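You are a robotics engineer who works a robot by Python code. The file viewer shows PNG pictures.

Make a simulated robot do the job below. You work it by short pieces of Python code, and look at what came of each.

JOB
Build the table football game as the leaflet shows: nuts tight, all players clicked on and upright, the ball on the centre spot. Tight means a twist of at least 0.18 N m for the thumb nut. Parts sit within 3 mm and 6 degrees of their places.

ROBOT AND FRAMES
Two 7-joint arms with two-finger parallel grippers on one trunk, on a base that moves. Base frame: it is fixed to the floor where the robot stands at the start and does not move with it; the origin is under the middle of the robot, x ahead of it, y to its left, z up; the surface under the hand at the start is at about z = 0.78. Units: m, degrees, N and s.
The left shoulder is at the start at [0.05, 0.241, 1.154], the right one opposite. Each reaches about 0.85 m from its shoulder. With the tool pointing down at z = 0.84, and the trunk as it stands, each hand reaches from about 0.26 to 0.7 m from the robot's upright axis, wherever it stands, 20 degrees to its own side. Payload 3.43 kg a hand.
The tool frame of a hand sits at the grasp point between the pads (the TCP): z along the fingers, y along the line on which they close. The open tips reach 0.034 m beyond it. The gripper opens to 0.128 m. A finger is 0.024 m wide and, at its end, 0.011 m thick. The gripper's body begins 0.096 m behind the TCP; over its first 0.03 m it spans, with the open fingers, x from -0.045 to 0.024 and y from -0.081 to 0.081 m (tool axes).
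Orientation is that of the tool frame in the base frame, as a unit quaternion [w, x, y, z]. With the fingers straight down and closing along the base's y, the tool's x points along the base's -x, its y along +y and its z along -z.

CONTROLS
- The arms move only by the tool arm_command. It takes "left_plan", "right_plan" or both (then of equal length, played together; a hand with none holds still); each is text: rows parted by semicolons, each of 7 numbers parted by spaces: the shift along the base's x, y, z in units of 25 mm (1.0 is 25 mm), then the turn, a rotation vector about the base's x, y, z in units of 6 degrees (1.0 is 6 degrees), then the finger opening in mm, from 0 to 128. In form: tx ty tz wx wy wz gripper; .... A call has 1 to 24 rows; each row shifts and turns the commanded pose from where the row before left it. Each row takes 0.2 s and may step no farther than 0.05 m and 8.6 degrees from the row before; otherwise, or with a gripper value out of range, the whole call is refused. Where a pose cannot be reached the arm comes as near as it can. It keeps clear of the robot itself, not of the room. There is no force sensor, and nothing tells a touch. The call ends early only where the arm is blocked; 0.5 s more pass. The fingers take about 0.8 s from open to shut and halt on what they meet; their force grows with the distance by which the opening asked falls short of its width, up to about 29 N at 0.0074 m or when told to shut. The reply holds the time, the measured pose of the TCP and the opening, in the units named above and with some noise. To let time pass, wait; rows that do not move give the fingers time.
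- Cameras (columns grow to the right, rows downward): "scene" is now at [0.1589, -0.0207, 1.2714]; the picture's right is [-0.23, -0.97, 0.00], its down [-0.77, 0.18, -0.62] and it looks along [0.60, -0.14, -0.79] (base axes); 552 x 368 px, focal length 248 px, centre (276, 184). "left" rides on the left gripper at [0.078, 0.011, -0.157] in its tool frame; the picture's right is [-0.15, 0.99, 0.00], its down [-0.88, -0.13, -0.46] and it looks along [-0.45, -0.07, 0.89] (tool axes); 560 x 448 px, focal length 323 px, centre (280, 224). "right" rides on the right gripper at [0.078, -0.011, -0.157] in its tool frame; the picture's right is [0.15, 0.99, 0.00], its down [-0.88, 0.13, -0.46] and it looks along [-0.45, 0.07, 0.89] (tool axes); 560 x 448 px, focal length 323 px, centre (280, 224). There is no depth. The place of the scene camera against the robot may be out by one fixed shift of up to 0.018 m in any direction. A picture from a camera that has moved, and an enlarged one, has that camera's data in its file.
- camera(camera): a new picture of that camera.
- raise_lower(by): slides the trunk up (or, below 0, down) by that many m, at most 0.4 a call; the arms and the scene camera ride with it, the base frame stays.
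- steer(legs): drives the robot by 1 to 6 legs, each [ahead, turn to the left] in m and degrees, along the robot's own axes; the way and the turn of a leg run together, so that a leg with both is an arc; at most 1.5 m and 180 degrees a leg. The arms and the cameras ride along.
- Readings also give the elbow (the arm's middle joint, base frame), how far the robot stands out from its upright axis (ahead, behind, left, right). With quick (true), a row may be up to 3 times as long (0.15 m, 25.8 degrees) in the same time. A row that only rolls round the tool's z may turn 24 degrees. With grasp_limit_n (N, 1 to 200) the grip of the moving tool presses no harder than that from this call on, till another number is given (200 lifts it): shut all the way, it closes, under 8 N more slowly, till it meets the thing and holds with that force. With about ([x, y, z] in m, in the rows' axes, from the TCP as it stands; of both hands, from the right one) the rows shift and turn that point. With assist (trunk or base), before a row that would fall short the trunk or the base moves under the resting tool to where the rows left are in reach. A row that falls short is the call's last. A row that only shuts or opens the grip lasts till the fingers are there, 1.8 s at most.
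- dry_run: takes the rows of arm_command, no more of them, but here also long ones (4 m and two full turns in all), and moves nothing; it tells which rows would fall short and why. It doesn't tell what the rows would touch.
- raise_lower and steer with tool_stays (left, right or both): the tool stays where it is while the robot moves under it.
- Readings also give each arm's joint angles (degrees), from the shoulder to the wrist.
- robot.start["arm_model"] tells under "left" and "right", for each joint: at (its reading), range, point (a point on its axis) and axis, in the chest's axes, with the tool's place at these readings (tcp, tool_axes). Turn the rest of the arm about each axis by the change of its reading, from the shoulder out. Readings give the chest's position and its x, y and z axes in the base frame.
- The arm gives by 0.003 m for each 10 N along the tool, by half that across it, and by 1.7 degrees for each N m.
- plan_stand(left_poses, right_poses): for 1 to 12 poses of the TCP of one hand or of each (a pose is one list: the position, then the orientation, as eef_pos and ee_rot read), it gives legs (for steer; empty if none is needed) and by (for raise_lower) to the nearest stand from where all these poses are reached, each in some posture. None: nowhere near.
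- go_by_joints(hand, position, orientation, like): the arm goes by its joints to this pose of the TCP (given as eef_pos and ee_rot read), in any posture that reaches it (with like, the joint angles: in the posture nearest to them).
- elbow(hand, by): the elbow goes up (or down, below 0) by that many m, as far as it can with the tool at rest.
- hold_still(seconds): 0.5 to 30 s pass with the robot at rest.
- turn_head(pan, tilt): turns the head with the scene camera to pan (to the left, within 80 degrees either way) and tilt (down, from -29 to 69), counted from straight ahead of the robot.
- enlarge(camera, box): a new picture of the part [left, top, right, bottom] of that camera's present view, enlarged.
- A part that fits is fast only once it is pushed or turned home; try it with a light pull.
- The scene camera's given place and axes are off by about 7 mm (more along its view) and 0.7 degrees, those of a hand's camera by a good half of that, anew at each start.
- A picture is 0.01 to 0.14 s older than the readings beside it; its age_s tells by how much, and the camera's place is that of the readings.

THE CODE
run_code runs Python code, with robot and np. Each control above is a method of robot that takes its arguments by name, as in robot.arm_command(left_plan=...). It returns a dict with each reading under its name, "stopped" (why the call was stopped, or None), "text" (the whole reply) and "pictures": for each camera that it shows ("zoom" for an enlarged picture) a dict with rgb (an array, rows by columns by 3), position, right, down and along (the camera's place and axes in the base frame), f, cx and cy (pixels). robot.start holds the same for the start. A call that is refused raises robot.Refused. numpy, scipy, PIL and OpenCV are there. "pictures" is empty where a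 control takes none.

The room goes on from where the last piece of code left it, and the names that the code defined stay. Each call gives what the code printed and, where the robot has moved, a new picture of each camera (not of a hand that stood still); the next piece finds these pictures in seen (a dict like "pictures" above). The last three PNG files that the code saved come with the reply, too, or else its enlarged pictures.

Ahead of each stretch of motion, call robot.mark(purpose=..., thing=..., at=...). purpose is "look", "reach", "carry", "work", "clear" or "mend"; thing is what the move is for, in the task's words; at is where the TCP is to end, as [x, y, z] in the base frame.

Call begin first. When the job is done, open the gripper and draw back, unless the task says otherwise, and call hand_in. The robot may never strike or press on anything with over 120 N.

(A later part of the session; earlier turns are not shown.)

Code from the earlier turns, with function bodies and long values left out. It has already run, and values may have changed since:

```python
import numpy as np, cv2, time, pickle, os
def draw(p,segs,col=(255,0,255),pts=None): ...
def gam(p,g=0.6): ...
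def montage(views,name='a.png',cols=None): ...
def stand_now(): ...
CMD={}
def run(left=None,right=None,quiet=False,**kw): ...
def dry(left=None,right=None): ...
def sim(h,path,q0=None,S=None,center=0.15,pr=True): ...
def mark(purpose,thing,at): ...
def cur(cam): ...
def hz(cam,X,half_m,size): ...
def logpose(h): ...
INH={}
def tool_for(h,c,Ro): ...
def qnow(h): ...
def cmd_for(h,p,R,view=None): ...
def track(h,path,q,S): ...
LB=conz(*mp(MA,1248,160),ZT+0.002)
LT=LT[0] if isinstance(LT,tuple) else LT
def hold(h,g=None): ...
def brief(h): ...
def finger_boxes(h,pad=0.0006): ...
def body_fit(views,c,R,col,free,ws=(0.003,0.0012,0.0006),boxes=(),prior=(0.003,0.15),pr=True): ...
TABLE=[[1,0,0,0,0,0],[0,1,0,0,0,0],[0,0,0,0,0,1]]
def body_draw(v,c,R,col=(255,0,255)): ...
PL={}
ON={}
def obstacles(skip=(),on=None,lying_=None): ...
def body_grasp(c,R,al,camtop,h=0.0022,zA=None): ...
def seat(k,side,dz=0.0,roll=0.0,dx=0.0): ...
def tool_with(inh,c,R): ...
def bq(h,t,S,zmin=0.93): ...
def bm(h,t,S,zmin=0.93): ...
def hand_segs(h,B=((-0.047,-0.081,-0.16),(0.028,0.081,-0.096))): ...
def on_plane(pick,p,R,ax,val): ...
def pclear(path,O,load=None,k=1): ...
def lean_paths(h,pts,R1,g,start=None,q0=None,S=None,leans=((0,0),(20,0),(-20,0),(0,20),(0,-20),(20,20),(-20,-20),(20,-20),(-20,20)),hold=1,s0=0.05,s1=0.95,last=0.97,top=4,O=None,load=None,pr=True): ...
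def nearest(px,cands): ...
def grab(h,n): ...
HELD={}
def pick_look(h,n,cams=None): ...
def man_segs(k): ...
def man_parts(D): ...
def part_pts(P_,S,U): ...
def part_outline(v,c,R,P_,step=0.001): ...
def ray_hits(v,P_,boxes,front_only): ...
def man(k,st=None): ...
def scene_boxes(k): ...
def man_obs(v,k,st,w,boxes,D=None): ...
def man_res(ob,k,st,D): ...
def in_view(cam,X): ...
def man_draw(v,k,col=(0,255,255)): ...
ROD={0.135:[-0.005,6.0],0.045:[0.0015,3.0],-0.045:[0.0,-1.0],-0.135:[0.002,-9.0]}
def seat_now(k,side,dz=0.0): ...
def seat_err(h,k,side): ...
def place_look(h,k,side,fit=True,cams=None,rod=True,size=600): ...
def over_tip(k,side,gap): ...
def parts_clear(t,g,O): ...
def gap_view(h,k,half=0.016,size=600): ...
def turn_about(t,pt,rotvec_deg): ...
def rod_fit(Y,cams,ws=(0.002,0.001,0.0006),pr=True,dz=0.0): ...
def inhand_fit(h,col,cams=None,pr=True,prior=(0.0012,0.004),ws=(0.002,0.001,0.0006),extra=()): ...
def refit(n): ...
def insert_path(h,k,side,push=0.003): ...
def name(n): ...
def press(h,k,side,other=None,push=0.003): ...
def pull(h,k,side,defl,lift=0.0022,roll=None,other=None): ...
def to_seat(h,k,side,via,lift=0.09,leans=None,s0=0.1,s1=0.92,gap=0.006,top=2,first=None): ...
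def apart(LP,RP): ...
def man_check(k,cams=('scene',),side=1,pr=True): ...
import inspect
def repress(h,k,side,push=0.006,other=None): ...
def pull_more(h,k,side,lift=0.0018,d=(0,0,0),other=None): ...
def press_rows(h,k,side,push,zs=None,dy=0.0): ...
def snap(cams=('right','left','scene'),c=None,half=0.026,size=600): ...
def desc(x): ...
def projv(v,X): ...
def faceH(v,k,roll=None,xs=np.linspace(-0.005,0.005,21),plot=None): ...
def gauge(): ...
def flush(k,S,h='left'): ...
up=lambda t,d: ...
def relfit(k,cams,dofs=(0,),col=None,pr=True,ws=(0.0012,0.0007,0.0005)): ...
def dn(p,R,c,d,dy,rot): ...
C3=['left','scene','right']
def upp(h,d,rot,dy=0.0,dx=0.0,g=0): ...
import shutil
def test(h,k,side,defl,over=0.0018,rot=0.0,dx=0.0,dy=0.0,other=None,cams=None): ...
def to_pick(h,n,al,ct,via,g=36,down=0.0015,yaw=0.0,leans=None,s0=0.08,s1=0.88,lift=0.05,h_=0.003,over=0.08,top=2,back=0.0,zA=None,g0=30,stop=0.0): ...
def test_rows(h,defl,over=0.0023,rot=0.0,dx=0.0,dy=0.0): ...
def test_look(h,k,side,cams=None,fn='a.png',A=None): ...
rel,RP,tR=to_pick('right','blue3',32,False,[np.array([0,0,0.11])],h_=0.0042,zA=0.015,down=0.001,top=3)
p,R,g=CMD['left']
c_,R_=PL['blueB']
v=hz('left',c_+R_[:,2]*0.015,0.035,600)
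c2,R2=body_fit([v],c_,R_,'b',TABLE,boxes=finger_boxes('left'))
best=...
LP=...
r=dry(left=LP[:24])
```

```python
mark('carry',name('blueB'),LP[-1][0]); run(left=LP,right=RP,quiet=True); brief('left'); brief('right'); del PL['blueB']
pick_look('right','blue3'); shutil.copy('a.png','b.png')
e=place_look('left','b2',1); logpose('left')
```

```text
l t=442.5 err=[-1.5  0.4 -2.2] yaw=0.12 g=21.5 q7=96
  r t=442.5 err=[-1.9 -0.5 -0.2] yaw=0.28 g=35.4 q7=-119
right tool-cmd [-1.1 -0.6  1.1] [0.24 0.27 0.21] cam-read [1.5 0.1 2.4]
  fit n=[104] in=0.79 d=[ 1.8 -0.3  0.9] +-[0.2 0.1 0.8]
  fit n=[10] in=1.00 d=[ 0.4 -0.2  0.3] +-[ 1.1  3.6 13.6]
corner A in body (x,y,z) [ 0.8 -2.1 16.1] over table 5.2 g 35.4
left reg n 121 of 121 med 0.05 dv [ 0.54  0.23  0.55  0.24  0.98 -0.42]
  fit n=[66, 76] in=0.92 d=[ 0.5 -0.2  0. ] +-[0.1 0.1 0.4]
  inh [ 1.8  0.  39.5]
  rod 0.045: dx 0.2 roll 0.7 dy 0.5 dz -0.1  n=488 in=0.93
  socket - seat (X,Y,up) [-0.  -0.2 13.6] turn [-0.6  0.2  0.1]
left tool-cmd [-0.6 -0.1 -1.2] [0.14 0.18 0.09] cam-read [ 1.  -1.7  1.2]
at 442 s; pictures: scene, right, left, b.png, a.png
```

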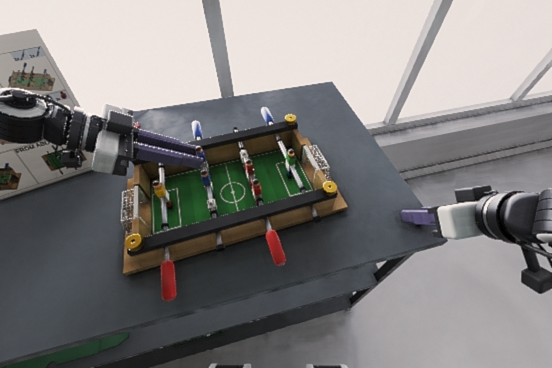

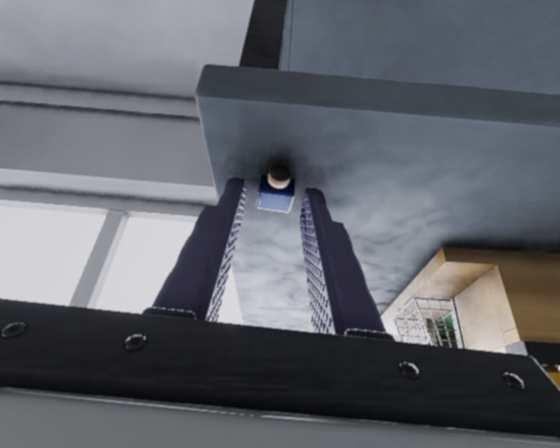

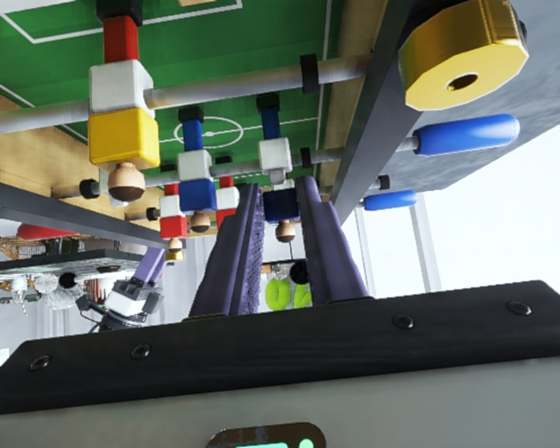

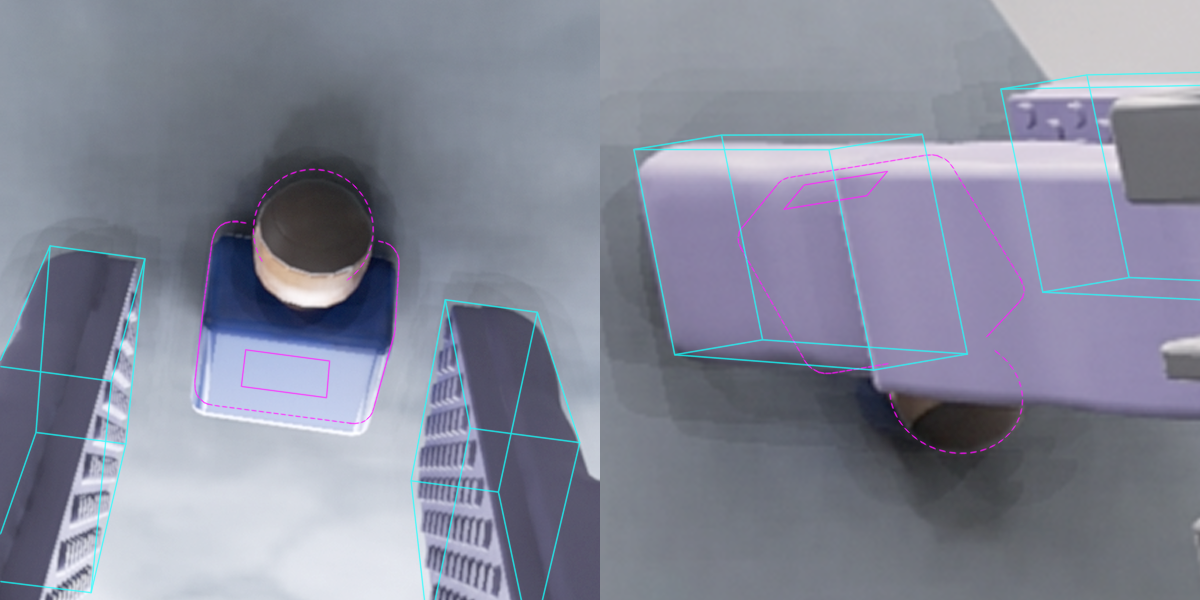

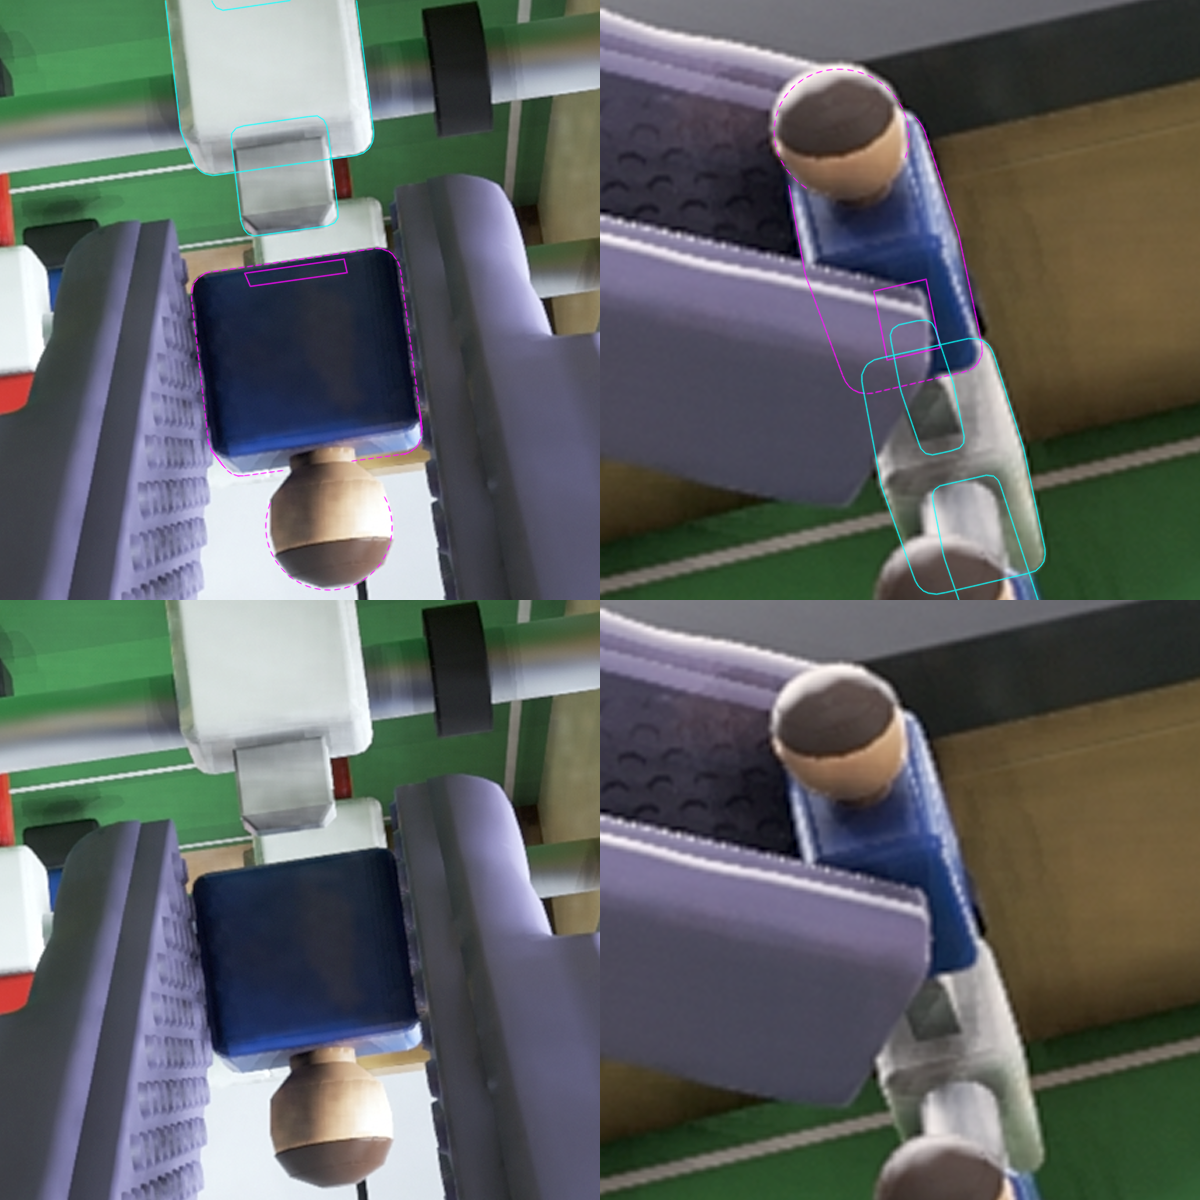

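```python
e=press('left','b2',1,other=hold('right',0),push=0.005); print('gauge',gauge()); brief('right')
c_,R_=PL['blue3']; v=hz('right',c_+R_[:,2]*0.015,0.035,600); c2,R2=body_fit([v],c_,R_,'b',TABLE,boxes=finger_boxes('right')); PL['blue3']=(c2,R2); grab('right','blue3'); print(np.round(INH['right'][0]*1000,1))
```

```text
step [ 0.1  0.3 -3.1] 0.2
  l t=444.6 err=[-0.2 -0.2  3.9] yaw=0.29 g=21.5 q7=92
left reg n 90 of 90 med 0.059 dv [ 0.65  0.38 -0.56  1.04  1.27 -1.7 ]
  fit n=[62, 59] in=0.83 d=[ 0.1  0.1 -0. ] +-[0.1 0.1 0.4]
  inh [ 1.9  0.  39.6]
  rod 0.045: dx 1.3 roll 0.6 dy 0.2 dz -0.2  n=394 in=0.93
  socket - seat (X,Y,up) [-0.1  0.1 -0.1] turn [-1.2 -0.3  0. ]
left tool-cmd [ 0.3 -0.3  3.5] [-0.43 -0.07  0.11] cam-read [ 0.7 -1.3  1. ]
gauge 0.8
  r t=444.6 err=[-1.8 -0.7 -0.1] yaw=0.31 g=21.4 q7=-119
  fit n=[65] in=0.89 d=[ 1.6 -1.5  0.2] +-[0.2 0.3 1.2]
[-4.2  0.  41.8]
at 445 s; pictures: scene, right, left, a.png
```

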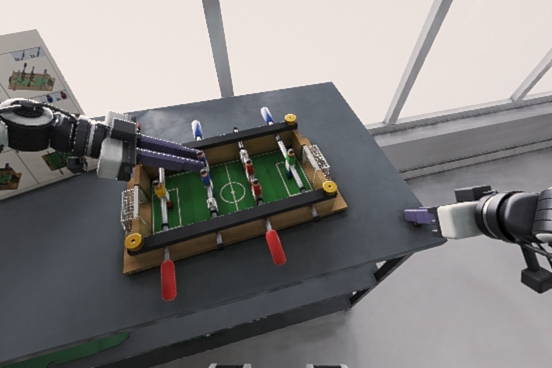

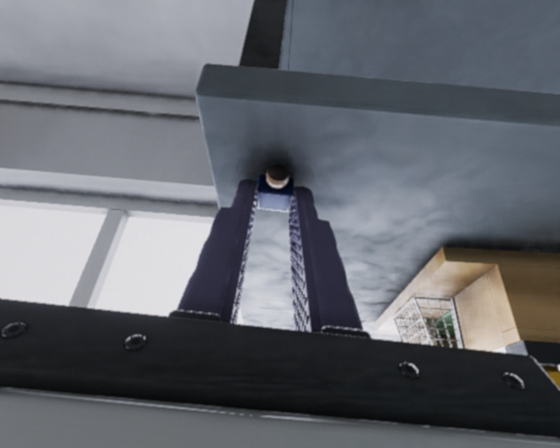

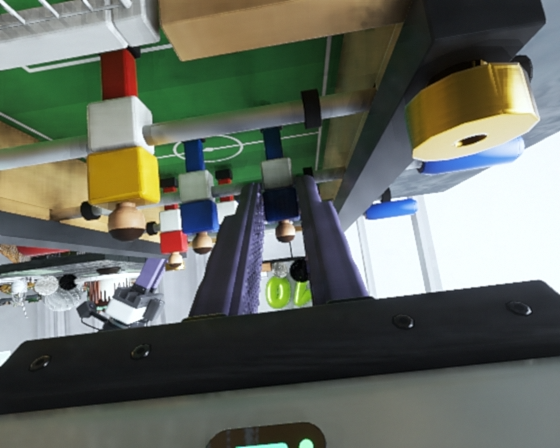

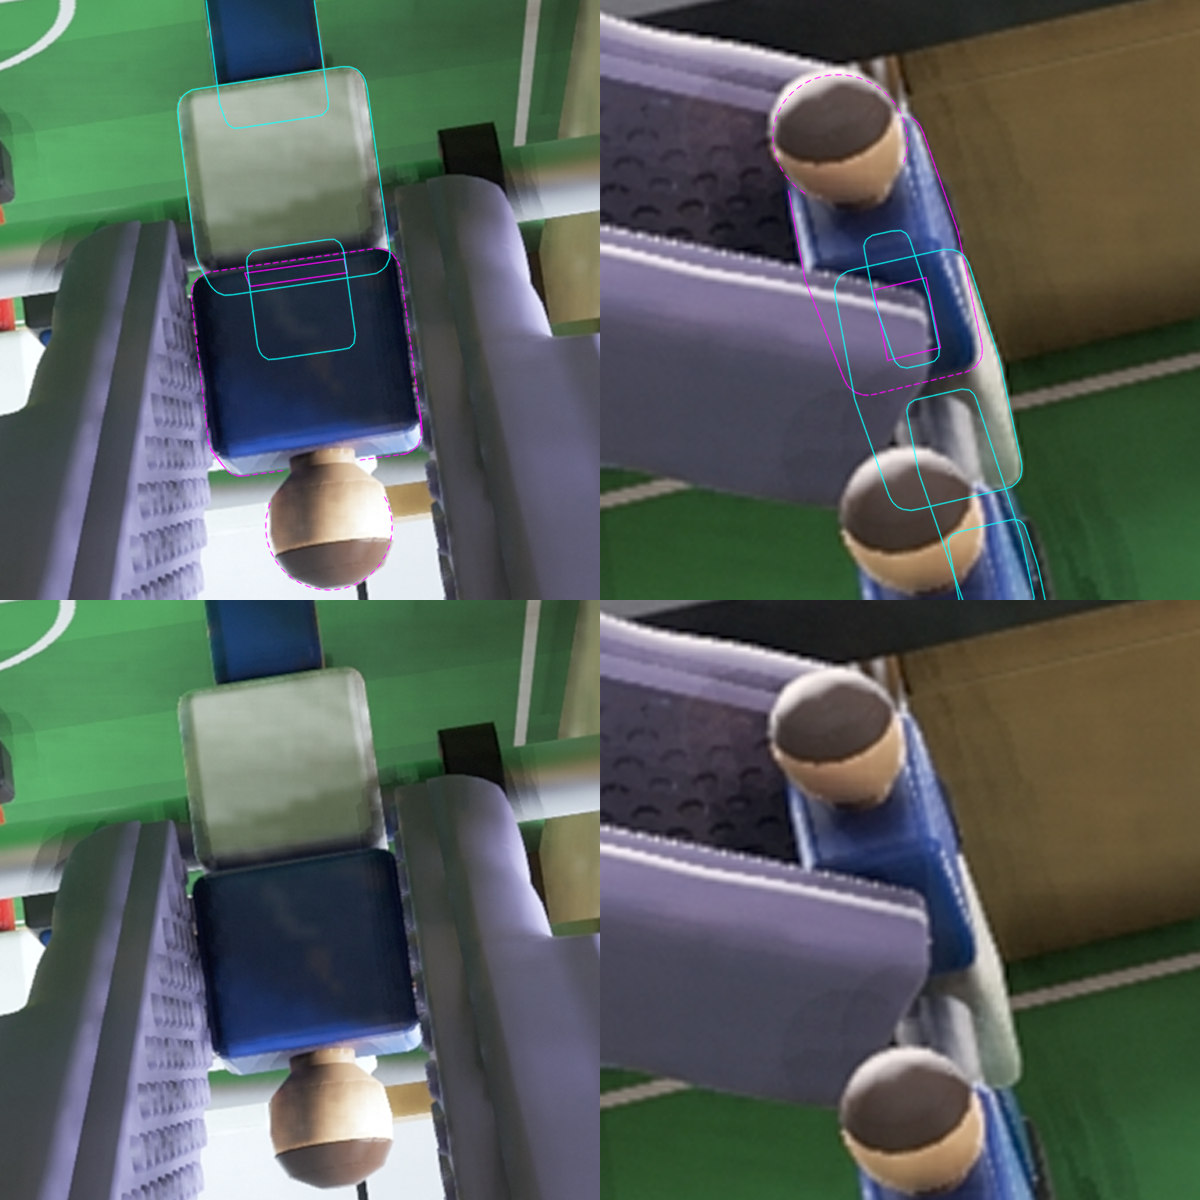

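```python
t_,Rr=INH['right']; INH['right']=(t_+np.array([0.0005,0,-0.0013]),Rr)
RP,tR=to_seat('right','b0',-1,[np.array([0,0,0.11])],lift=0.09,top=4)
print(len(RP),apart([CMD['left']],RP)); sim('right',RP,center=0); r=dry(right=RP[:24])
```

```text
r lean(0, 0) n=19 roll=100 m=14 ez=1.04 jump=7 [67, 22, -82, 82, -58, 54, -69] (7, 'load', 'b0t', 18)
  r lean(-20, 20) n=20 roll=100 m=14 ez=1.02 jump=8 [62, 21, -75, 82, -65, 58, -66] (7, 'load', 'b0t', 19)
  r lean(0, 20) n=21 roll=100 m=15 ez=1.04 jump=8 [67, 22, -81, 82, -59, 54, -68] (7, 'load', 'b0t', 20)
  r lean(20, -20) n=22 roll=100 m=14 ez=1.07 jump=8 [75, 22, -93, 82, -47, 48, -74] (7, 'load', 'b0t', 21)
  ends (118, 'finger', 'base', 0) (17, 'finger', 'b0t', 17) (7, 'load', 'b0t', 18) mid (29, 'load', 'nut-1-1', 8) seated {'finger': (8, 'rail-1'), 'body': (27, 'rail-1'), 'cam': (117, 'r0h')}
19 (62, 17)
sim right n=19 end=[67, 22, -82, 82, -58, 54, -69] margin=6@2 err=0.0 jump=7 elbz=1.04
DRY every row is in reach
at 445 s; pictures: scene
```

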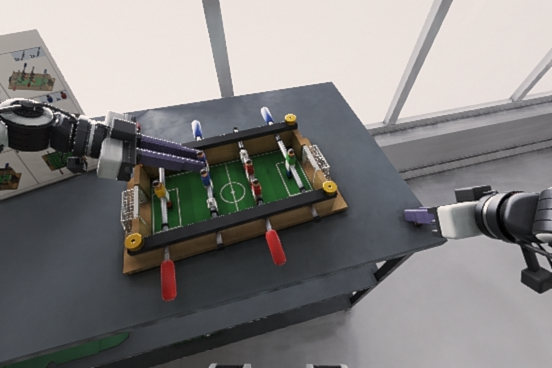

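```python
cc=man('b2')[0]+[0,0,0.008]; A=snap(('left','scene'),cc)
TL=test_rows('left',0.004,0.0023,dx=-0.001); LP=TL[:2]+[TL[1]]*(len(RP)-3)+[TL[2]]
mark('carry',name('blue3'),RP[-1][0]); run(left=LP,right=RP,quiet=True); brief('left'); brief('right'); del PL['blue3']; ROD[0.045][0]-=0.001
test_look('left','b2',1,fn='b.png',A=A); rod_fit(0.045,C3,dz=0.0002)
e=place_look('right','b0',-1,rod=False); logpose('right')
```

```text
l t=449.5 err=[ 0.7 -0.8 -2.4] yaw=0.29 g=21.5 q7=94
  r t=449.5 err=[-1.3 -0.4 -1. ] yaw=0.04 g=21.4 q7=-68
left reg n 94 of 94 med 0.046 dv [ 0.23  0.23  0.88 -0.8   1.04 -2.05]
left tool-cmd [ 0.5 -0.5 -1.4] [ 0.36 -0.16  0.16] cam-read [-0.   0.2  0.1]
gauge -0.4
  rod 0.045: dx 0.5 roll 0.6 dy 0.5 dz 0.6  n=276 in=0.94
  socket - seat (X,Y,up) [-0.1  0.   0.1] turn [-0.4 -0.3  0.1]
  rod 0.045: dx 0.5 roll 0.5 dy 0.6 dz 0.8  n=393 in=0.81
right reg n 106 of 106 med 0.048 dv [ 1.73 -0.84  0.09  0.14  0.25 -0.22]
left reg n 94 of 94 med 0.047 dv [ 0.23  0.23  0.88 -0.8   1.04 -2.05]
  fit n=[70, 72, 86] in=0.95 d=[ 0.2 -1.   1. ] +-[0.1 0.1 0.6]
  inh [-3.4 -0.  39.7]
  socket - seat (X,Y,up) [ 1.  -2.6 13.5] turn [ 0.4  0.1 -0. ]
right tool-cmd [ 0.1 -1.6 -1. ] [-0.09  0.12 -0.  ] cam-read [-0.5 -0.8 -0.4]
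at 450 s; pictures: scene, right, b.png, a.png
```

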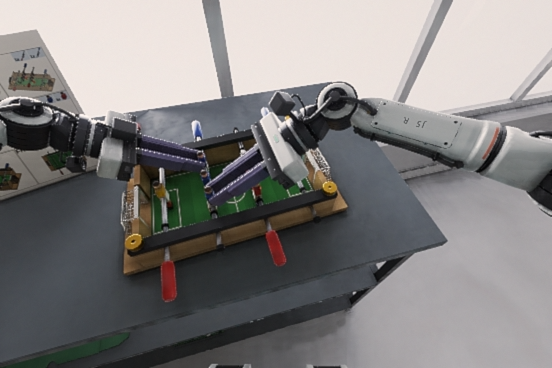

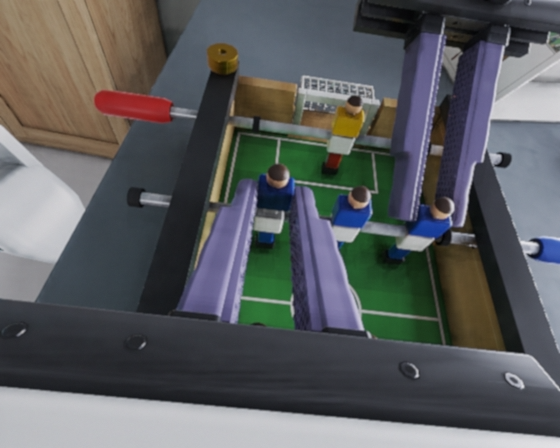

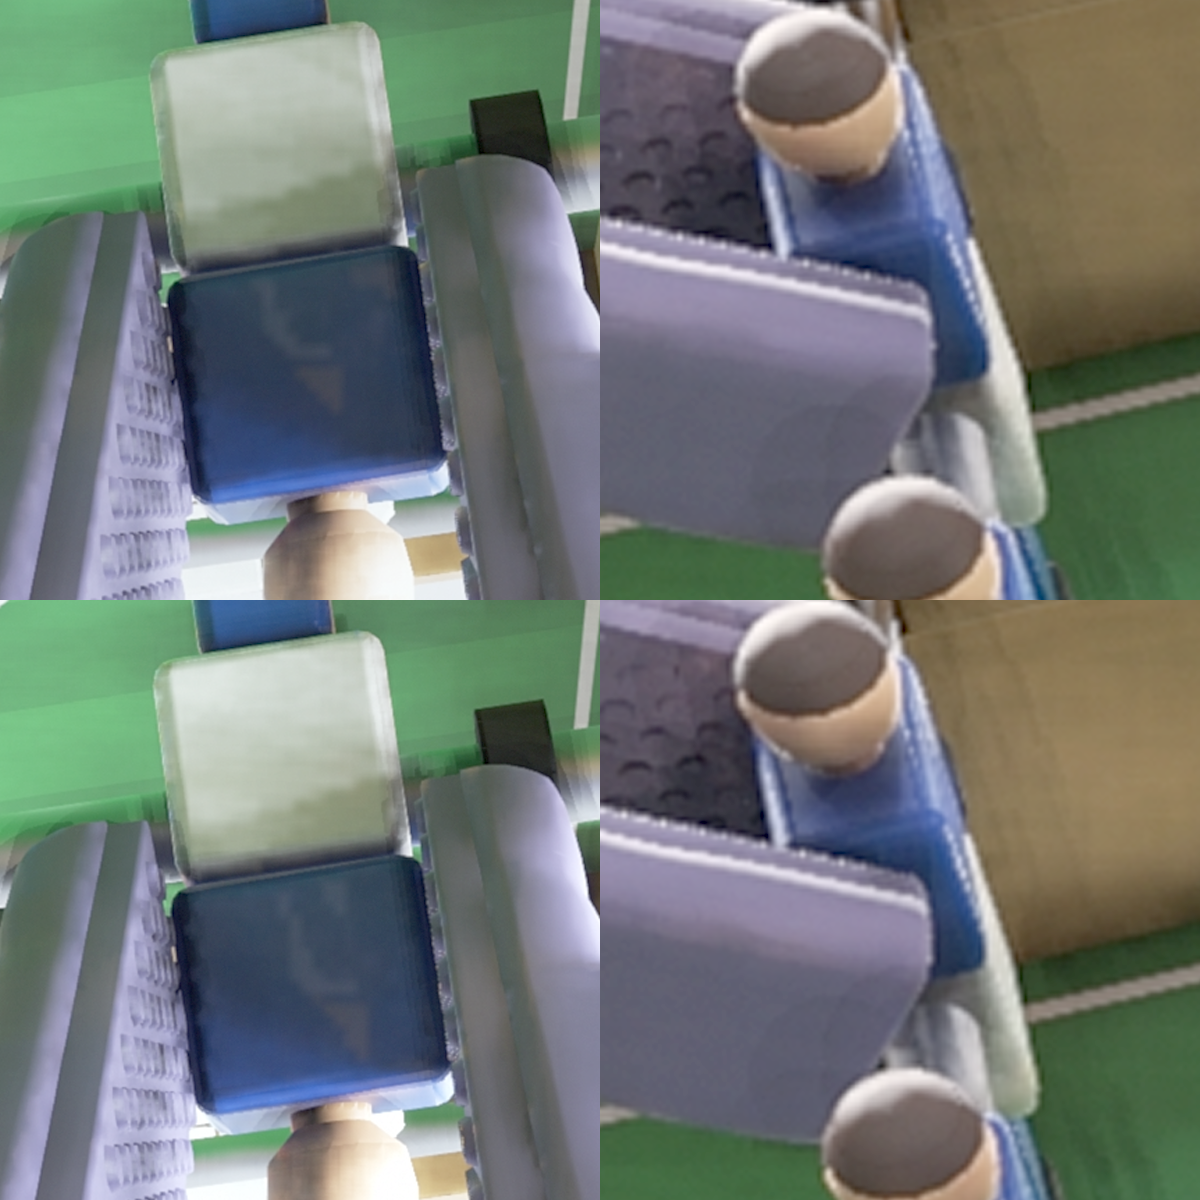

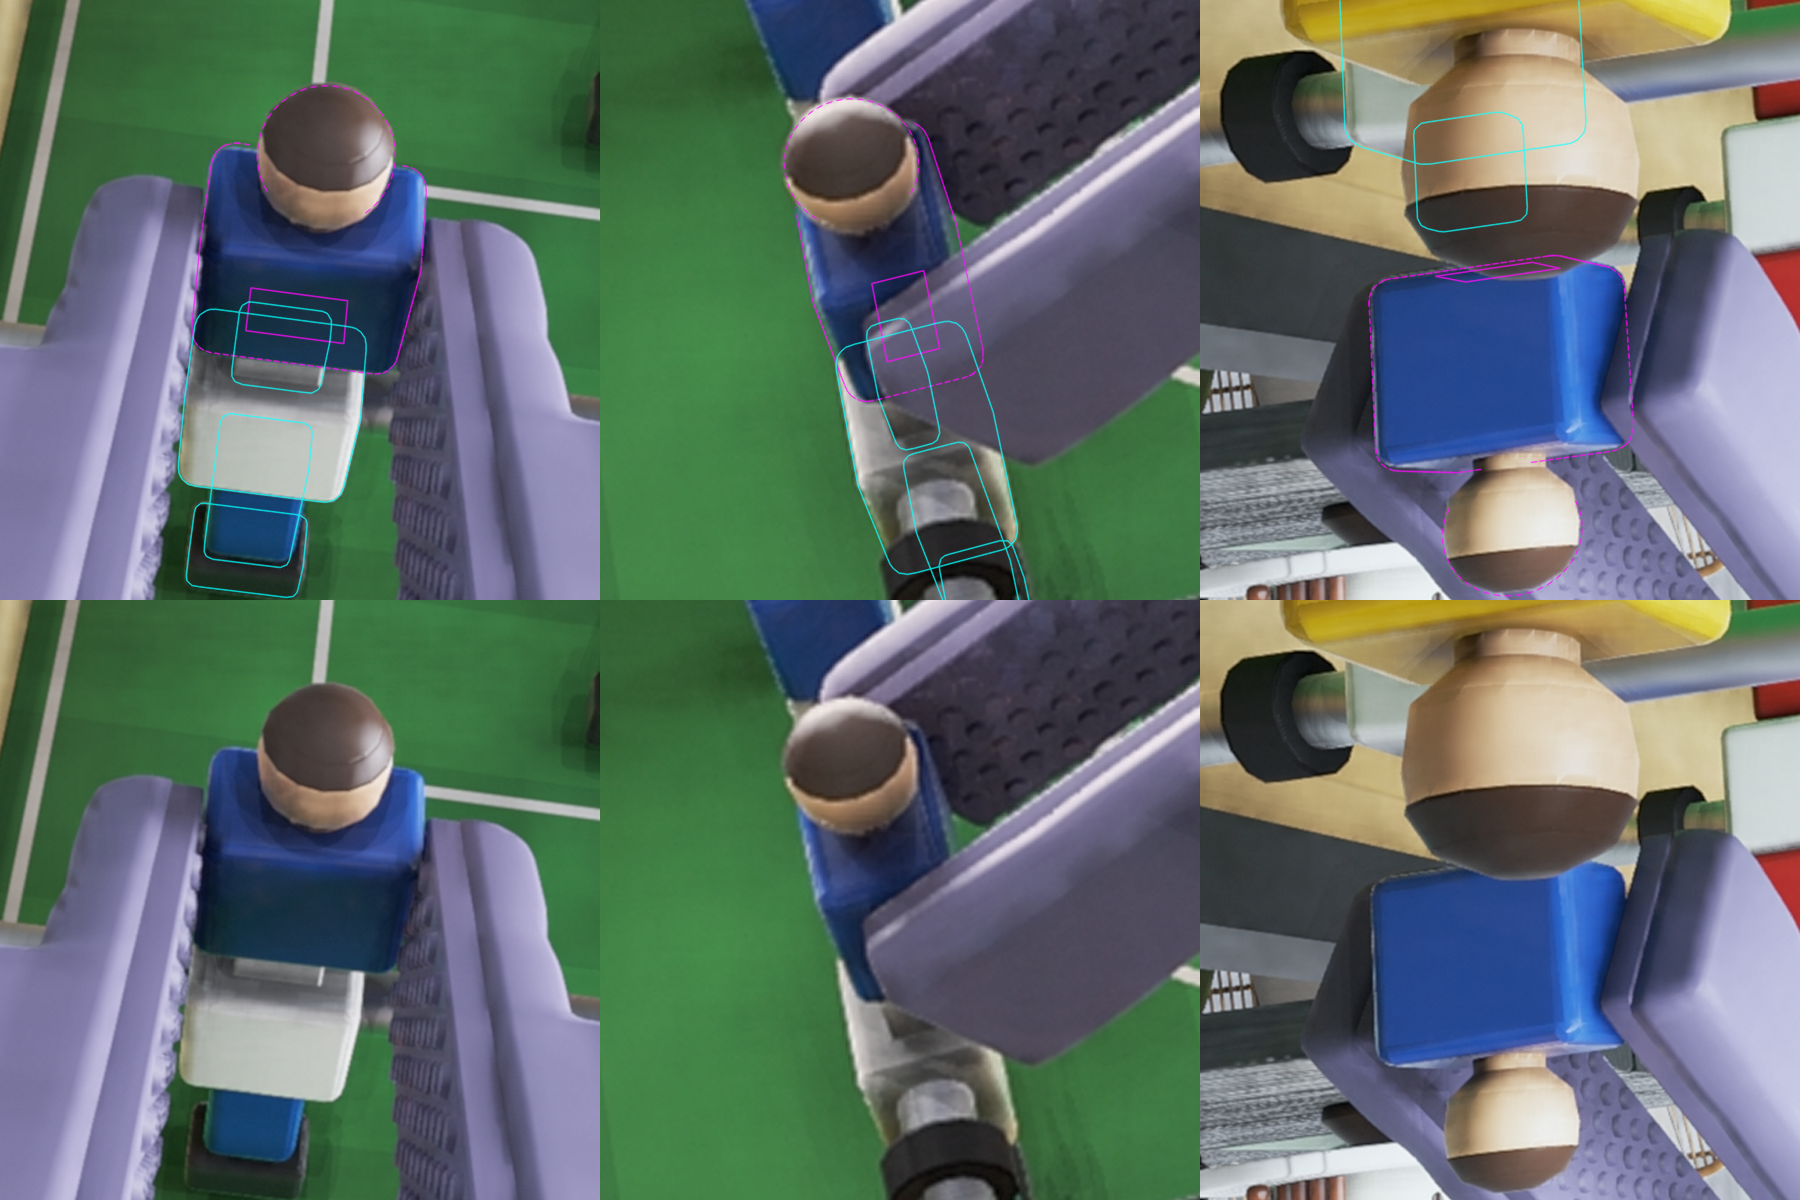

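```python
ON['b2']='blueB'
O=obstacles(skip=('redB','blue3')); print(list(O.keys())); print(O['leaflet'])
c_,R_=PL['redB']; m_=c_+R_[:,2]*0.01
for al in (46,50,54,58):
    for yw in (0,2):
        t=turn_about(body_grasp(c_,R_,al,True,h=0.003,zA=0.0155),m_,[0,0,yw]); print(al,yw,parts_clear(t,0.036,O),np.round(t[1].T@(c_-t[0])*1000,1))
```

```text
['base', 'rail1', 'end1', 'goal1', 'nut11', 'nut1-1', 'rail-1', 'end-1', 'goal-1', 'nut-11', 'nut-1-1', 'rod0.135', 'handle0.135', 'rod0.045', 'handle0.045', 'rod-0.045', 'handle-0.045', 'rod-0.135', 'handle-0.135', 'yk', 'ykh', 'gk', 'gkh', 'b0', 'b0t', 'b1', 'b1h', 'b2', 'b2h', 'r0', 'r0h', 'r1', 'r1h', 'r2', 'r2t', 'leaflet', 'leafbase']
(array([ 0.844 , -0.0891,  0.781 ]), array([[-0.0004, -0.8807,  0.4736],
       [ 1.    ,  0.    ,  0.0008],
       [-0.0007,  0.4736,  0.8807]]), array([ 0.   , -0.002,  0.   ]), array([0.42 , 0.008, 0.3  ]))
46 0 {'finger': (37, 'leaflet'), 'body': (12, 'leaflet'), 'cam': (56, 'leaflet')} [ 1.9 -0.  42.2]
46 2 {'finger': (40, 'leaflet'), 'body': (15, 'leaflet'), 'cam': (58, 'leaflet')} [ 1.9  0.3 42.2]
50 0 {'finger': (37, 'leaflet'), 'body': (16, 'leaflet'), 'cam': (63, 'leaflet')} [ 1.3 -0.  43.1]
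50 2 {'finger': (40, 'leaflet'), 'body': (19, 'leaflet'), 'cam': (66, 'leaflet')} [ 1.3  0.3 43.1]
54 0 {'finger': (37, 'leaflet'), 'body': (7, 'nut11'), 'cam': (71, 'leaflet')} [ 0.6 -0.  44. ]
54 2 {'finger': (40, 'leaflet'), 'body': (5, 'nut11'), 'cam': (74, 'leaflet')} [ 0.6  0.3 44. ]
58 0 {'finger': (36, 'leaflet'), 'body': (-5, 'nut11'), 'cam': (79, 'leaflet')} [-0.1 -0.  44.9]
58 2 {'finger': (40, 'leaflet'), 'body': (-5, 'nut11'), 'cam': (81, 'leaflet')} [-0.1  0.3 44.9]
at 450 s; pictures: none, as the robot has not moved
```

```python
print(np.round(LB,4),np.round(LT,4))
E_=LB+(LT-LB)*0.3; segs=[(LB,LT),(LB,LB+[0,0.2,0])]
vs=[hz(cm,LB+(LT-LB)*0.1,0.08,700) for cm in ('scene','right') if in_view(cm,LB+(LT-LB)*0.1)]
montage([gam(draw(v,segs,(255,0,255)),0.8) for v in vs],'a.png',2)
rel,LP,tL=to_pick('left','redB',50,True,[np.array([-0.03,-0.075,0.11])],h_=0.003,zA=0.015,yaw=1.5,back=0.01,top=3,s0=0.08,s1=0.8,lift=0.06)
O=obstacles(skip=('blue3',))
print(len(LP),apart(LP,[CMD['right']]),[min(pclear(LP,{k:O[k]})) for k in ('leaflet','leafbase','nut11','handle0.045','handle0.135','ykh')])
```

```text
[ 0.844  -0.0891  0.781 ] [ 0.9858 -0.0889  1.0446]
  l lean(20, 20) n=23 roll=109 m=-5 ez=1.16 jump=10 [102, 31, -149, 73, -135, 36, 113] (15, 'finger', 'b2h', 1)
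  l lean(20, 0) n=23 roll=109 m=-6 ez=1.16 jump=8 [102, 30, -150, 73, -135, 35, 114] (14, 'finger', 'b2h', 1)
  l lean(0, 20) n=24 roll=109 m=-8 ez=1.16 jump=9 [103, 29, -151, 73, -135, 35, 115] (14, 'finger', 'b2h', 1)
  ends (4, 'finger', 'b2', 0) (13, 'finger', 'b2h', 1) (17, 'finger', 'redB', 22) (7, 'finger', 'redB', 24) mid (24, 'finger', 'b2h', 2)
sim left n=25 end=[96, 32, -143, 69, -139, 37, 112] margin=2@16 err=0.2 jump=10 elbz=1.16
25 (58, 0) [(18, 'body', 'leaflet', 24), (45, 'finger', 'leafbase', 24), (19, 'body', 'nut11', 24), (58, 'finger', 'handle0.045', 10), (61, 'body', 'table', 24), (27, 'finger', 'ykh', 0)]
at 450 s; pictures: a.png
```

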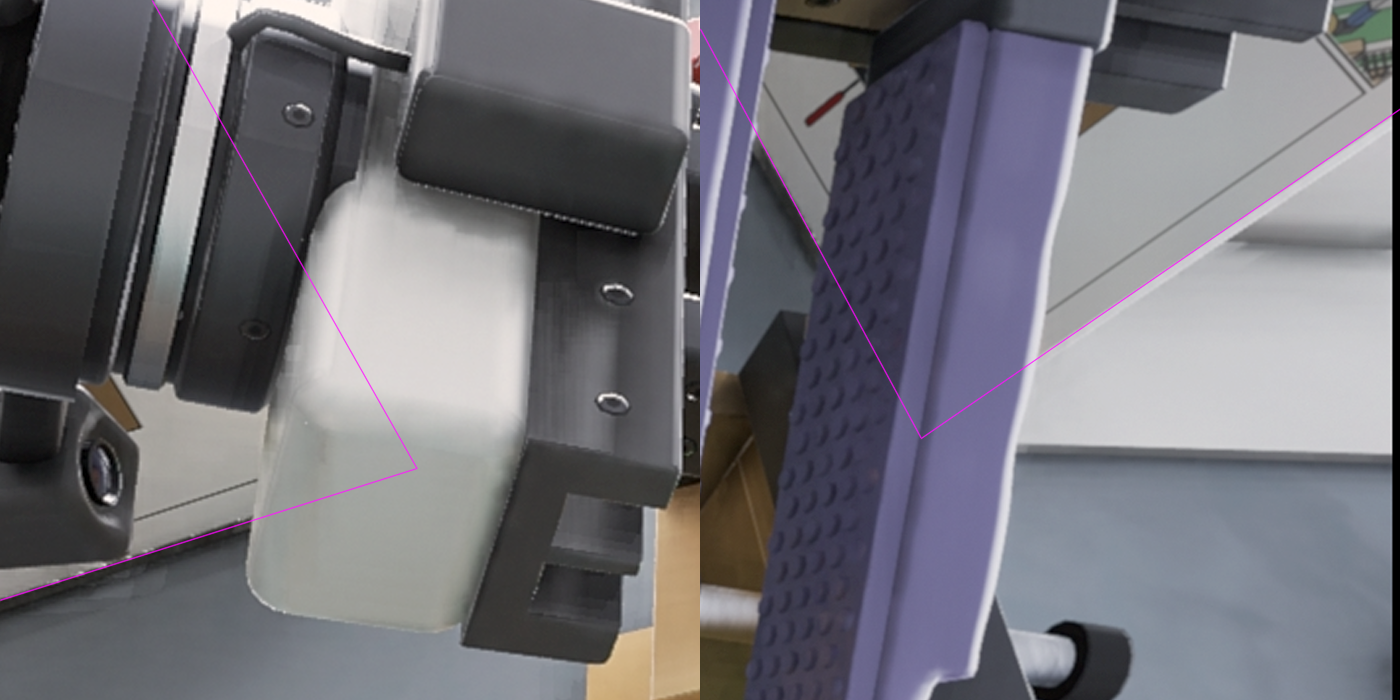

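```python
print([j['range'] if isinstance(j,dict) else j for j in (robot.start['arm_model']['left']['joints'] if 'joints' in robot.start['arm_model']['left'] else [])])
m,qs,ez,jump=track('left',LP,qnow('left'),stand_now())
for i in range(0,len(qs),2): print(i,np.round(qs[i]).astype(int).tolist(),np.round(LP[min(i,len(LP)-1)][0],3))
r=dry(left=LP[:24])
```

```text
[]
0 [97, 62, -122, 97, -26, 34, 95] [ 0.672 -0.262  0.893]
2 [106, 64, -124, 98, -31, 38, 99] [ 0.679 -0.258  0.936]
4 [111, 58, -126, 94, -38, 41, 99] [ 0.704 -0.265  0.948]
6 [113, 50, -127, 87, -44, 45, 96] [ 0.733 -0.276  0.951]
8 [113, 42, -127, 78, -48, 51, 90] [ 0.763 -0.284  0.953]
10 [114, 39, -129, 76, -55, 50, 83] [ 0.792 -0.274  0.947]
12 [115, 40, -134, 80, -67, 43, 78] [ 0.82  -0.25   0.936]
14 [117, 39, -140, 82, -79, 37, 77] [ 0.848 -0.227  0.924]
16 [118, 37, -147, 83, -95, 32, 80] [ 0.876 -0.204  0.913]
18 [116, 34, -152, 82, -114, 31, 93] [ 0.904 -0.181  0.901]
20 [109, 33, -151, 78, -129, 34, 107] [ 0.925 -0.166  0.874]
22 [102, 31, -149, 73, -135, 35, 113] [ 0.933 -0.165  0.84 ]
24 [98, 29, -149, 69, -138, 35, 116] [ 0.933 -0.165  0.813]
DRY every row is in reach
at 450 s; pictures: scene
```

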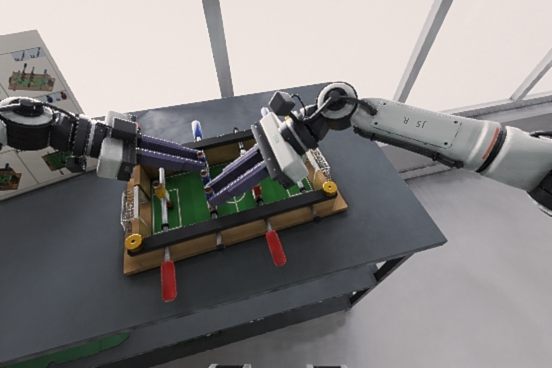

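```python
am=robot.start['arm_model']['left']; print(str(desc(am))[:200])
J=am['joints'] if isinstance(am,dict) and 'joints' in am else am
try: print([ (np.round(j['range']).tolist()) for j in (J.values() if isinstance(J,dict) else J) if isinstance(j,dict) and 'range' in j])
except Exception as ex: print(ex)
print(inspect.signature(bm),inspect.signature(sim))
c_,R_=PL['redB']; m_=c_+R_[:,2]*0.01; S=stand_now(); print(S)
for al,yw in ((50,1.5),(50,0),(47,0),(47,1.5),(44,2)):
    t=turn_about(body_grasp(c_,R_,al,True,h=0.003,zA=0.016),m_,[0,0,yw])
    print(al,yw,str(bm('left',t,S))[:150],str(bm('left',(t[0]+[0,0,0.06],t[1]),S))[:60],parts_clear(t,0.036,obstacles(skip=('redB','blue3')))['body'])
```

```text
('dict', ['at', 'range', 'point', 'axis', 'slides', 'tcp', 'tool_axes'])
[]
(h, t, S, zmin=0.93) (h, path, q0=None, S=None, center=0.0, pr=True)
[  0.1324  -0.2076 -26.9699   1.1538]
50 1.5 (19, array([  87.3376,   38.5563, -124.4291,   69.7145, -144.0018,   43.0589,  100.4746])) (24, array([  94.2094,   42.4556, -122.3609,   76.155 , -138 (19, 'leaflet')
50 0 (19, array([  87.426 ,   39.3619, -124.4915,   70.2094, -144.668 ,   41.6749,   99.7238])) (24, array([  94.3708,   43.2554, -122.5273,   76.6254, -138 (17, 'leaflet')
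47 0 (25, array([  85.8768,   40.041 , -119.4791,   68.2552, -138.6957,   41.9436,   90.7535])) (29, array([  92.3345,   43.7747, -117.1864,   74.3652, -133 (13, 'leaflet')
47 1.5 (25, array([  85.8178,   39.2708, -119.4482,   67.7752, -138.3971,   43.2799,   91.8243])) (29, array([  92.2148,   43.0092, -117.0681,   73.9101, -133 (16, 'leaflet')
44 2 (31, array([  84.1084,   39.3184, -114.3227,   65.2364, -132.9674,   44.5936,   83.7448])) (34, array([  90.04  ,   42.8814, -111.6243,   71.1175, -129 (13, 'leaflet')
at 450 s; pictures: none, as the robot has not moved
```

```python
rel,LP,tL=to_pick('left','redB',48,True,[np.array([-0.03,-0.07,0.10])],h_=0.003,zA=0.0155,yaw=1.5,back=0.0,over=0.07,top=3,s0=0.05,s1=0.8,lift=0.06,down=0.0018)
O=obstacles(skip=('blue3',)); print(np.round(tL[1].T@(PL['redB'][0]-tL[0])*1000,1))
print(len(LP),apart(LP,[CMD['right']]),[min(pclear(LP,{k:O[k]})) for k in ('leaflet','nut11','handle0.045','ykh')])
ROD[0.045]=[0.0005,0.5,0.0002,0]
a=cmd_for('right',*tool_for('right',*over_tip('b0',-1,0.004)))
print(np.round((a[0]-CMD['right'][0])*1000,1))
mark('clear',name('blueB'),rel[0][0]); run(left=rel+[rel[1]],right=[(a[0],a[1],0)]*3,quiet=True); brief('left'); brief('right'); HELD['left']=None
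e=place_look('right','b0',-1); logpose('right')
```

```text
l lean(20, 20) n=22 roll=108 m=-4 ez=1.16 jump=9 [103, 30, -150, 72, -130, 34, 109] (15, 'finger', 'b2h', 1)
  l lean(20, 0) n=22 roll=108 m=-4 ez=1.16 jump=7 [103, 30, -150, 72, -130, 34, 108] (14, 'finger', 'b2h', 1)
  l lean(0, 20) n=23 roll=108 m=-6 ez=1.16 jump=8 [103, 29, -151, 72, -129, 33, 110] (14, 'finger', 'b2h', 1)
  ends (4, 'finger', 'b2', 0) (13, 'finger', 'b2h', 1) (17, 'finger', 'redB', 21) (7, 'finger', 'redB', 23) mid (23, 'finger', 'b2h', 2)
sim left n=24 end=[96, 31, -144, 68, -134, 35, 108] margin=2@16 err=0.1 jump=10 elbz=1.16
[ 1.6  0.3 42.6]
24 (58, 0) [(16, 'body', 'leaflet', 23), (27, 'body', 'nut11', 23), (52, 'finger', 'handle0.045', 9), (27, 'finger', 'ykh', 0)]
[-0.7  2.8 -0.9]
  l t=450.6 err=[ 0.1 -0.2  0.5] yaw=0.29 g=30.5 q7=93
  r t=450.6 err=[ 0.5 -2.  -0.1] yaw=0.02 g=21.4 q7=-67
right reg n 107 of 107 med 0.047 dv [ 0.2   0.01  0.19  0.32 -0.12  0.33]
left reg n 90 of 91 med 0.036 dv [-0.36  0.78 -0.11  0.14  0.83 -0.97]
  fit n=[71, 71, 78] in=0.93 d=[-0.   0.  -0.1] +-[0.1 0.1 0.4]
  inh [-3.5 -0.  39.7]
  rod 0.045: dx 0.8 roll -0.2 dy 0.1 dz -0.2  n=528 in=0.85
  socket - seat (X,Y,up) [-0.2 -0.  14.4] turn [ 0.3 -0.2 -0. ]
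right tool-cmd [ 0.1 -1.6  0.2] [ 0.1  -0.1  -0.01] cam-read [-1.3  0.6  0. ]
at 451 s; pictures: scene, left, a.png
```

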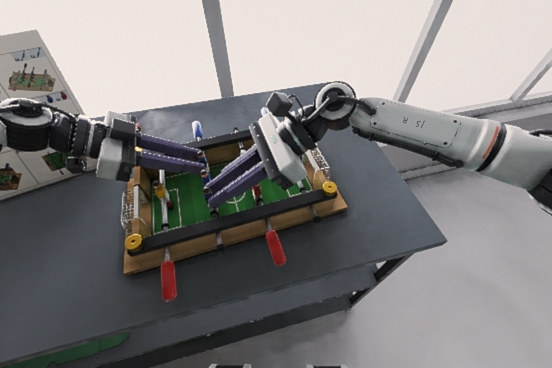

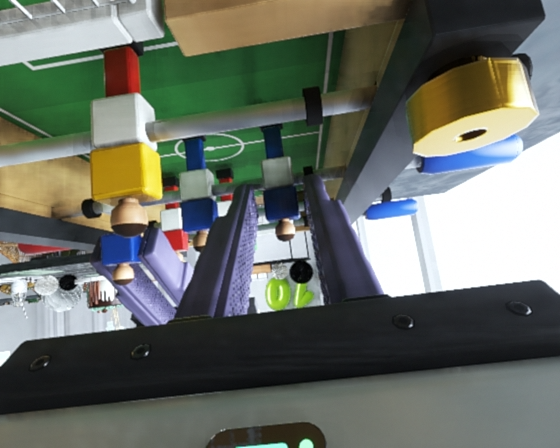

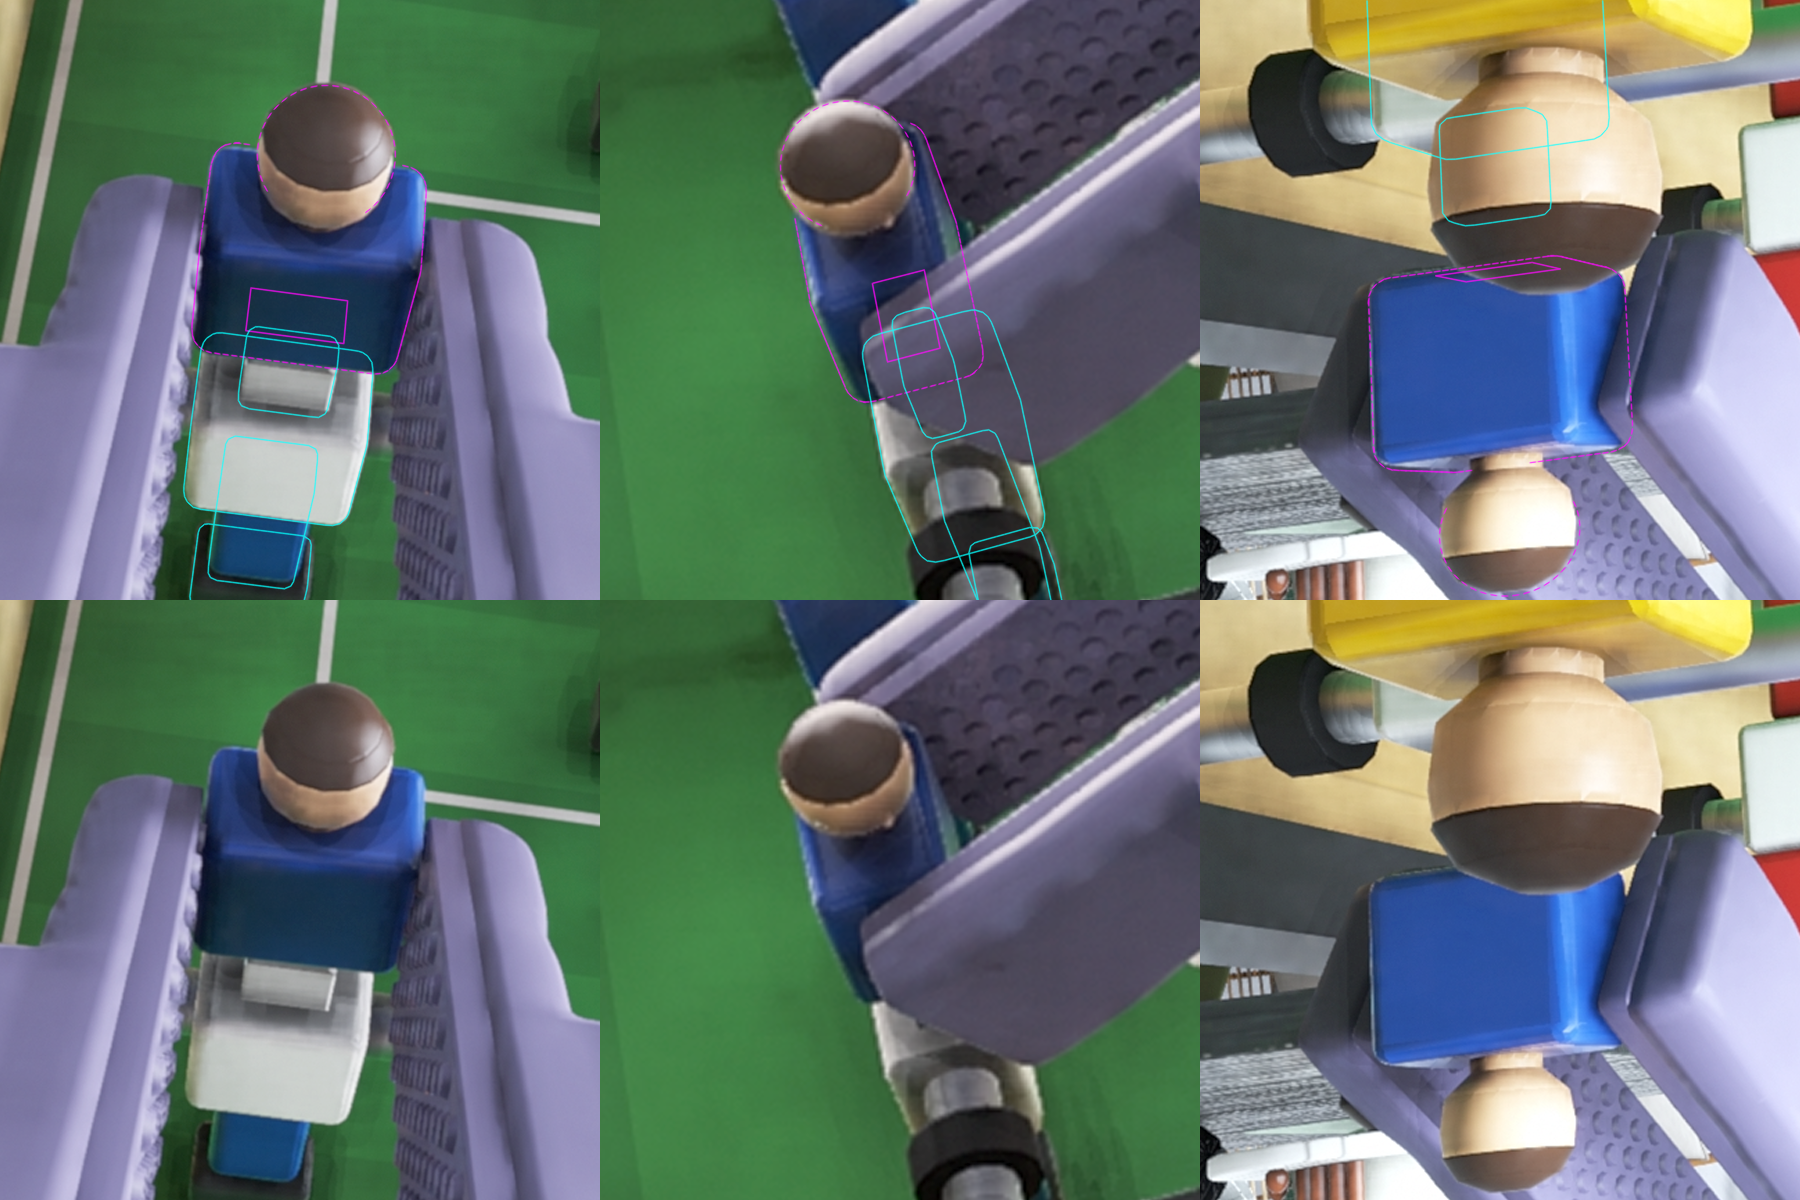

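```python
e=press('right','b0',-1,push=0.005); print('gauge',round(cur('right')['chestR'][2,0]*1000,2))
```

```text
step [ 0.2  0.  -3.8] 0.2
  r t=452.2 err=[-1.4 -1.4  5.5] yaw=0.15 g=21.4 q7=-70
right reg n 118 of 118 med 0.061 dv [ 0.61  0.12  0.37 -2.02 -1.19 -1.39]
left reg n 92 of 92 med 0.049 dv [ 0.36  0.47  0.79  0.43  0.41 -0.35]
  fit n=[70, 65, 74] in=0.97 d=[0.  0.1 0.1] +-[0.1 0.2 0.4]
  inh [-3.4 -0.  39.7]
  rod 0.045: dx -0.3 roll -0.6 dy 0.1 dz -0.2  n=541 in=0.86
  socket - seat (X,Y,up) [0.1 0.3 0.1] turn [ 1.1 -0.   0.1]
right tool-cmd [-0.8 -1.5  5. ] [ 0.57 -0.2   0.06] cam-read [-0.7  0.7 -1.3]
gauge 0.6
at 452 s; pictures: scene, right, a.png
```

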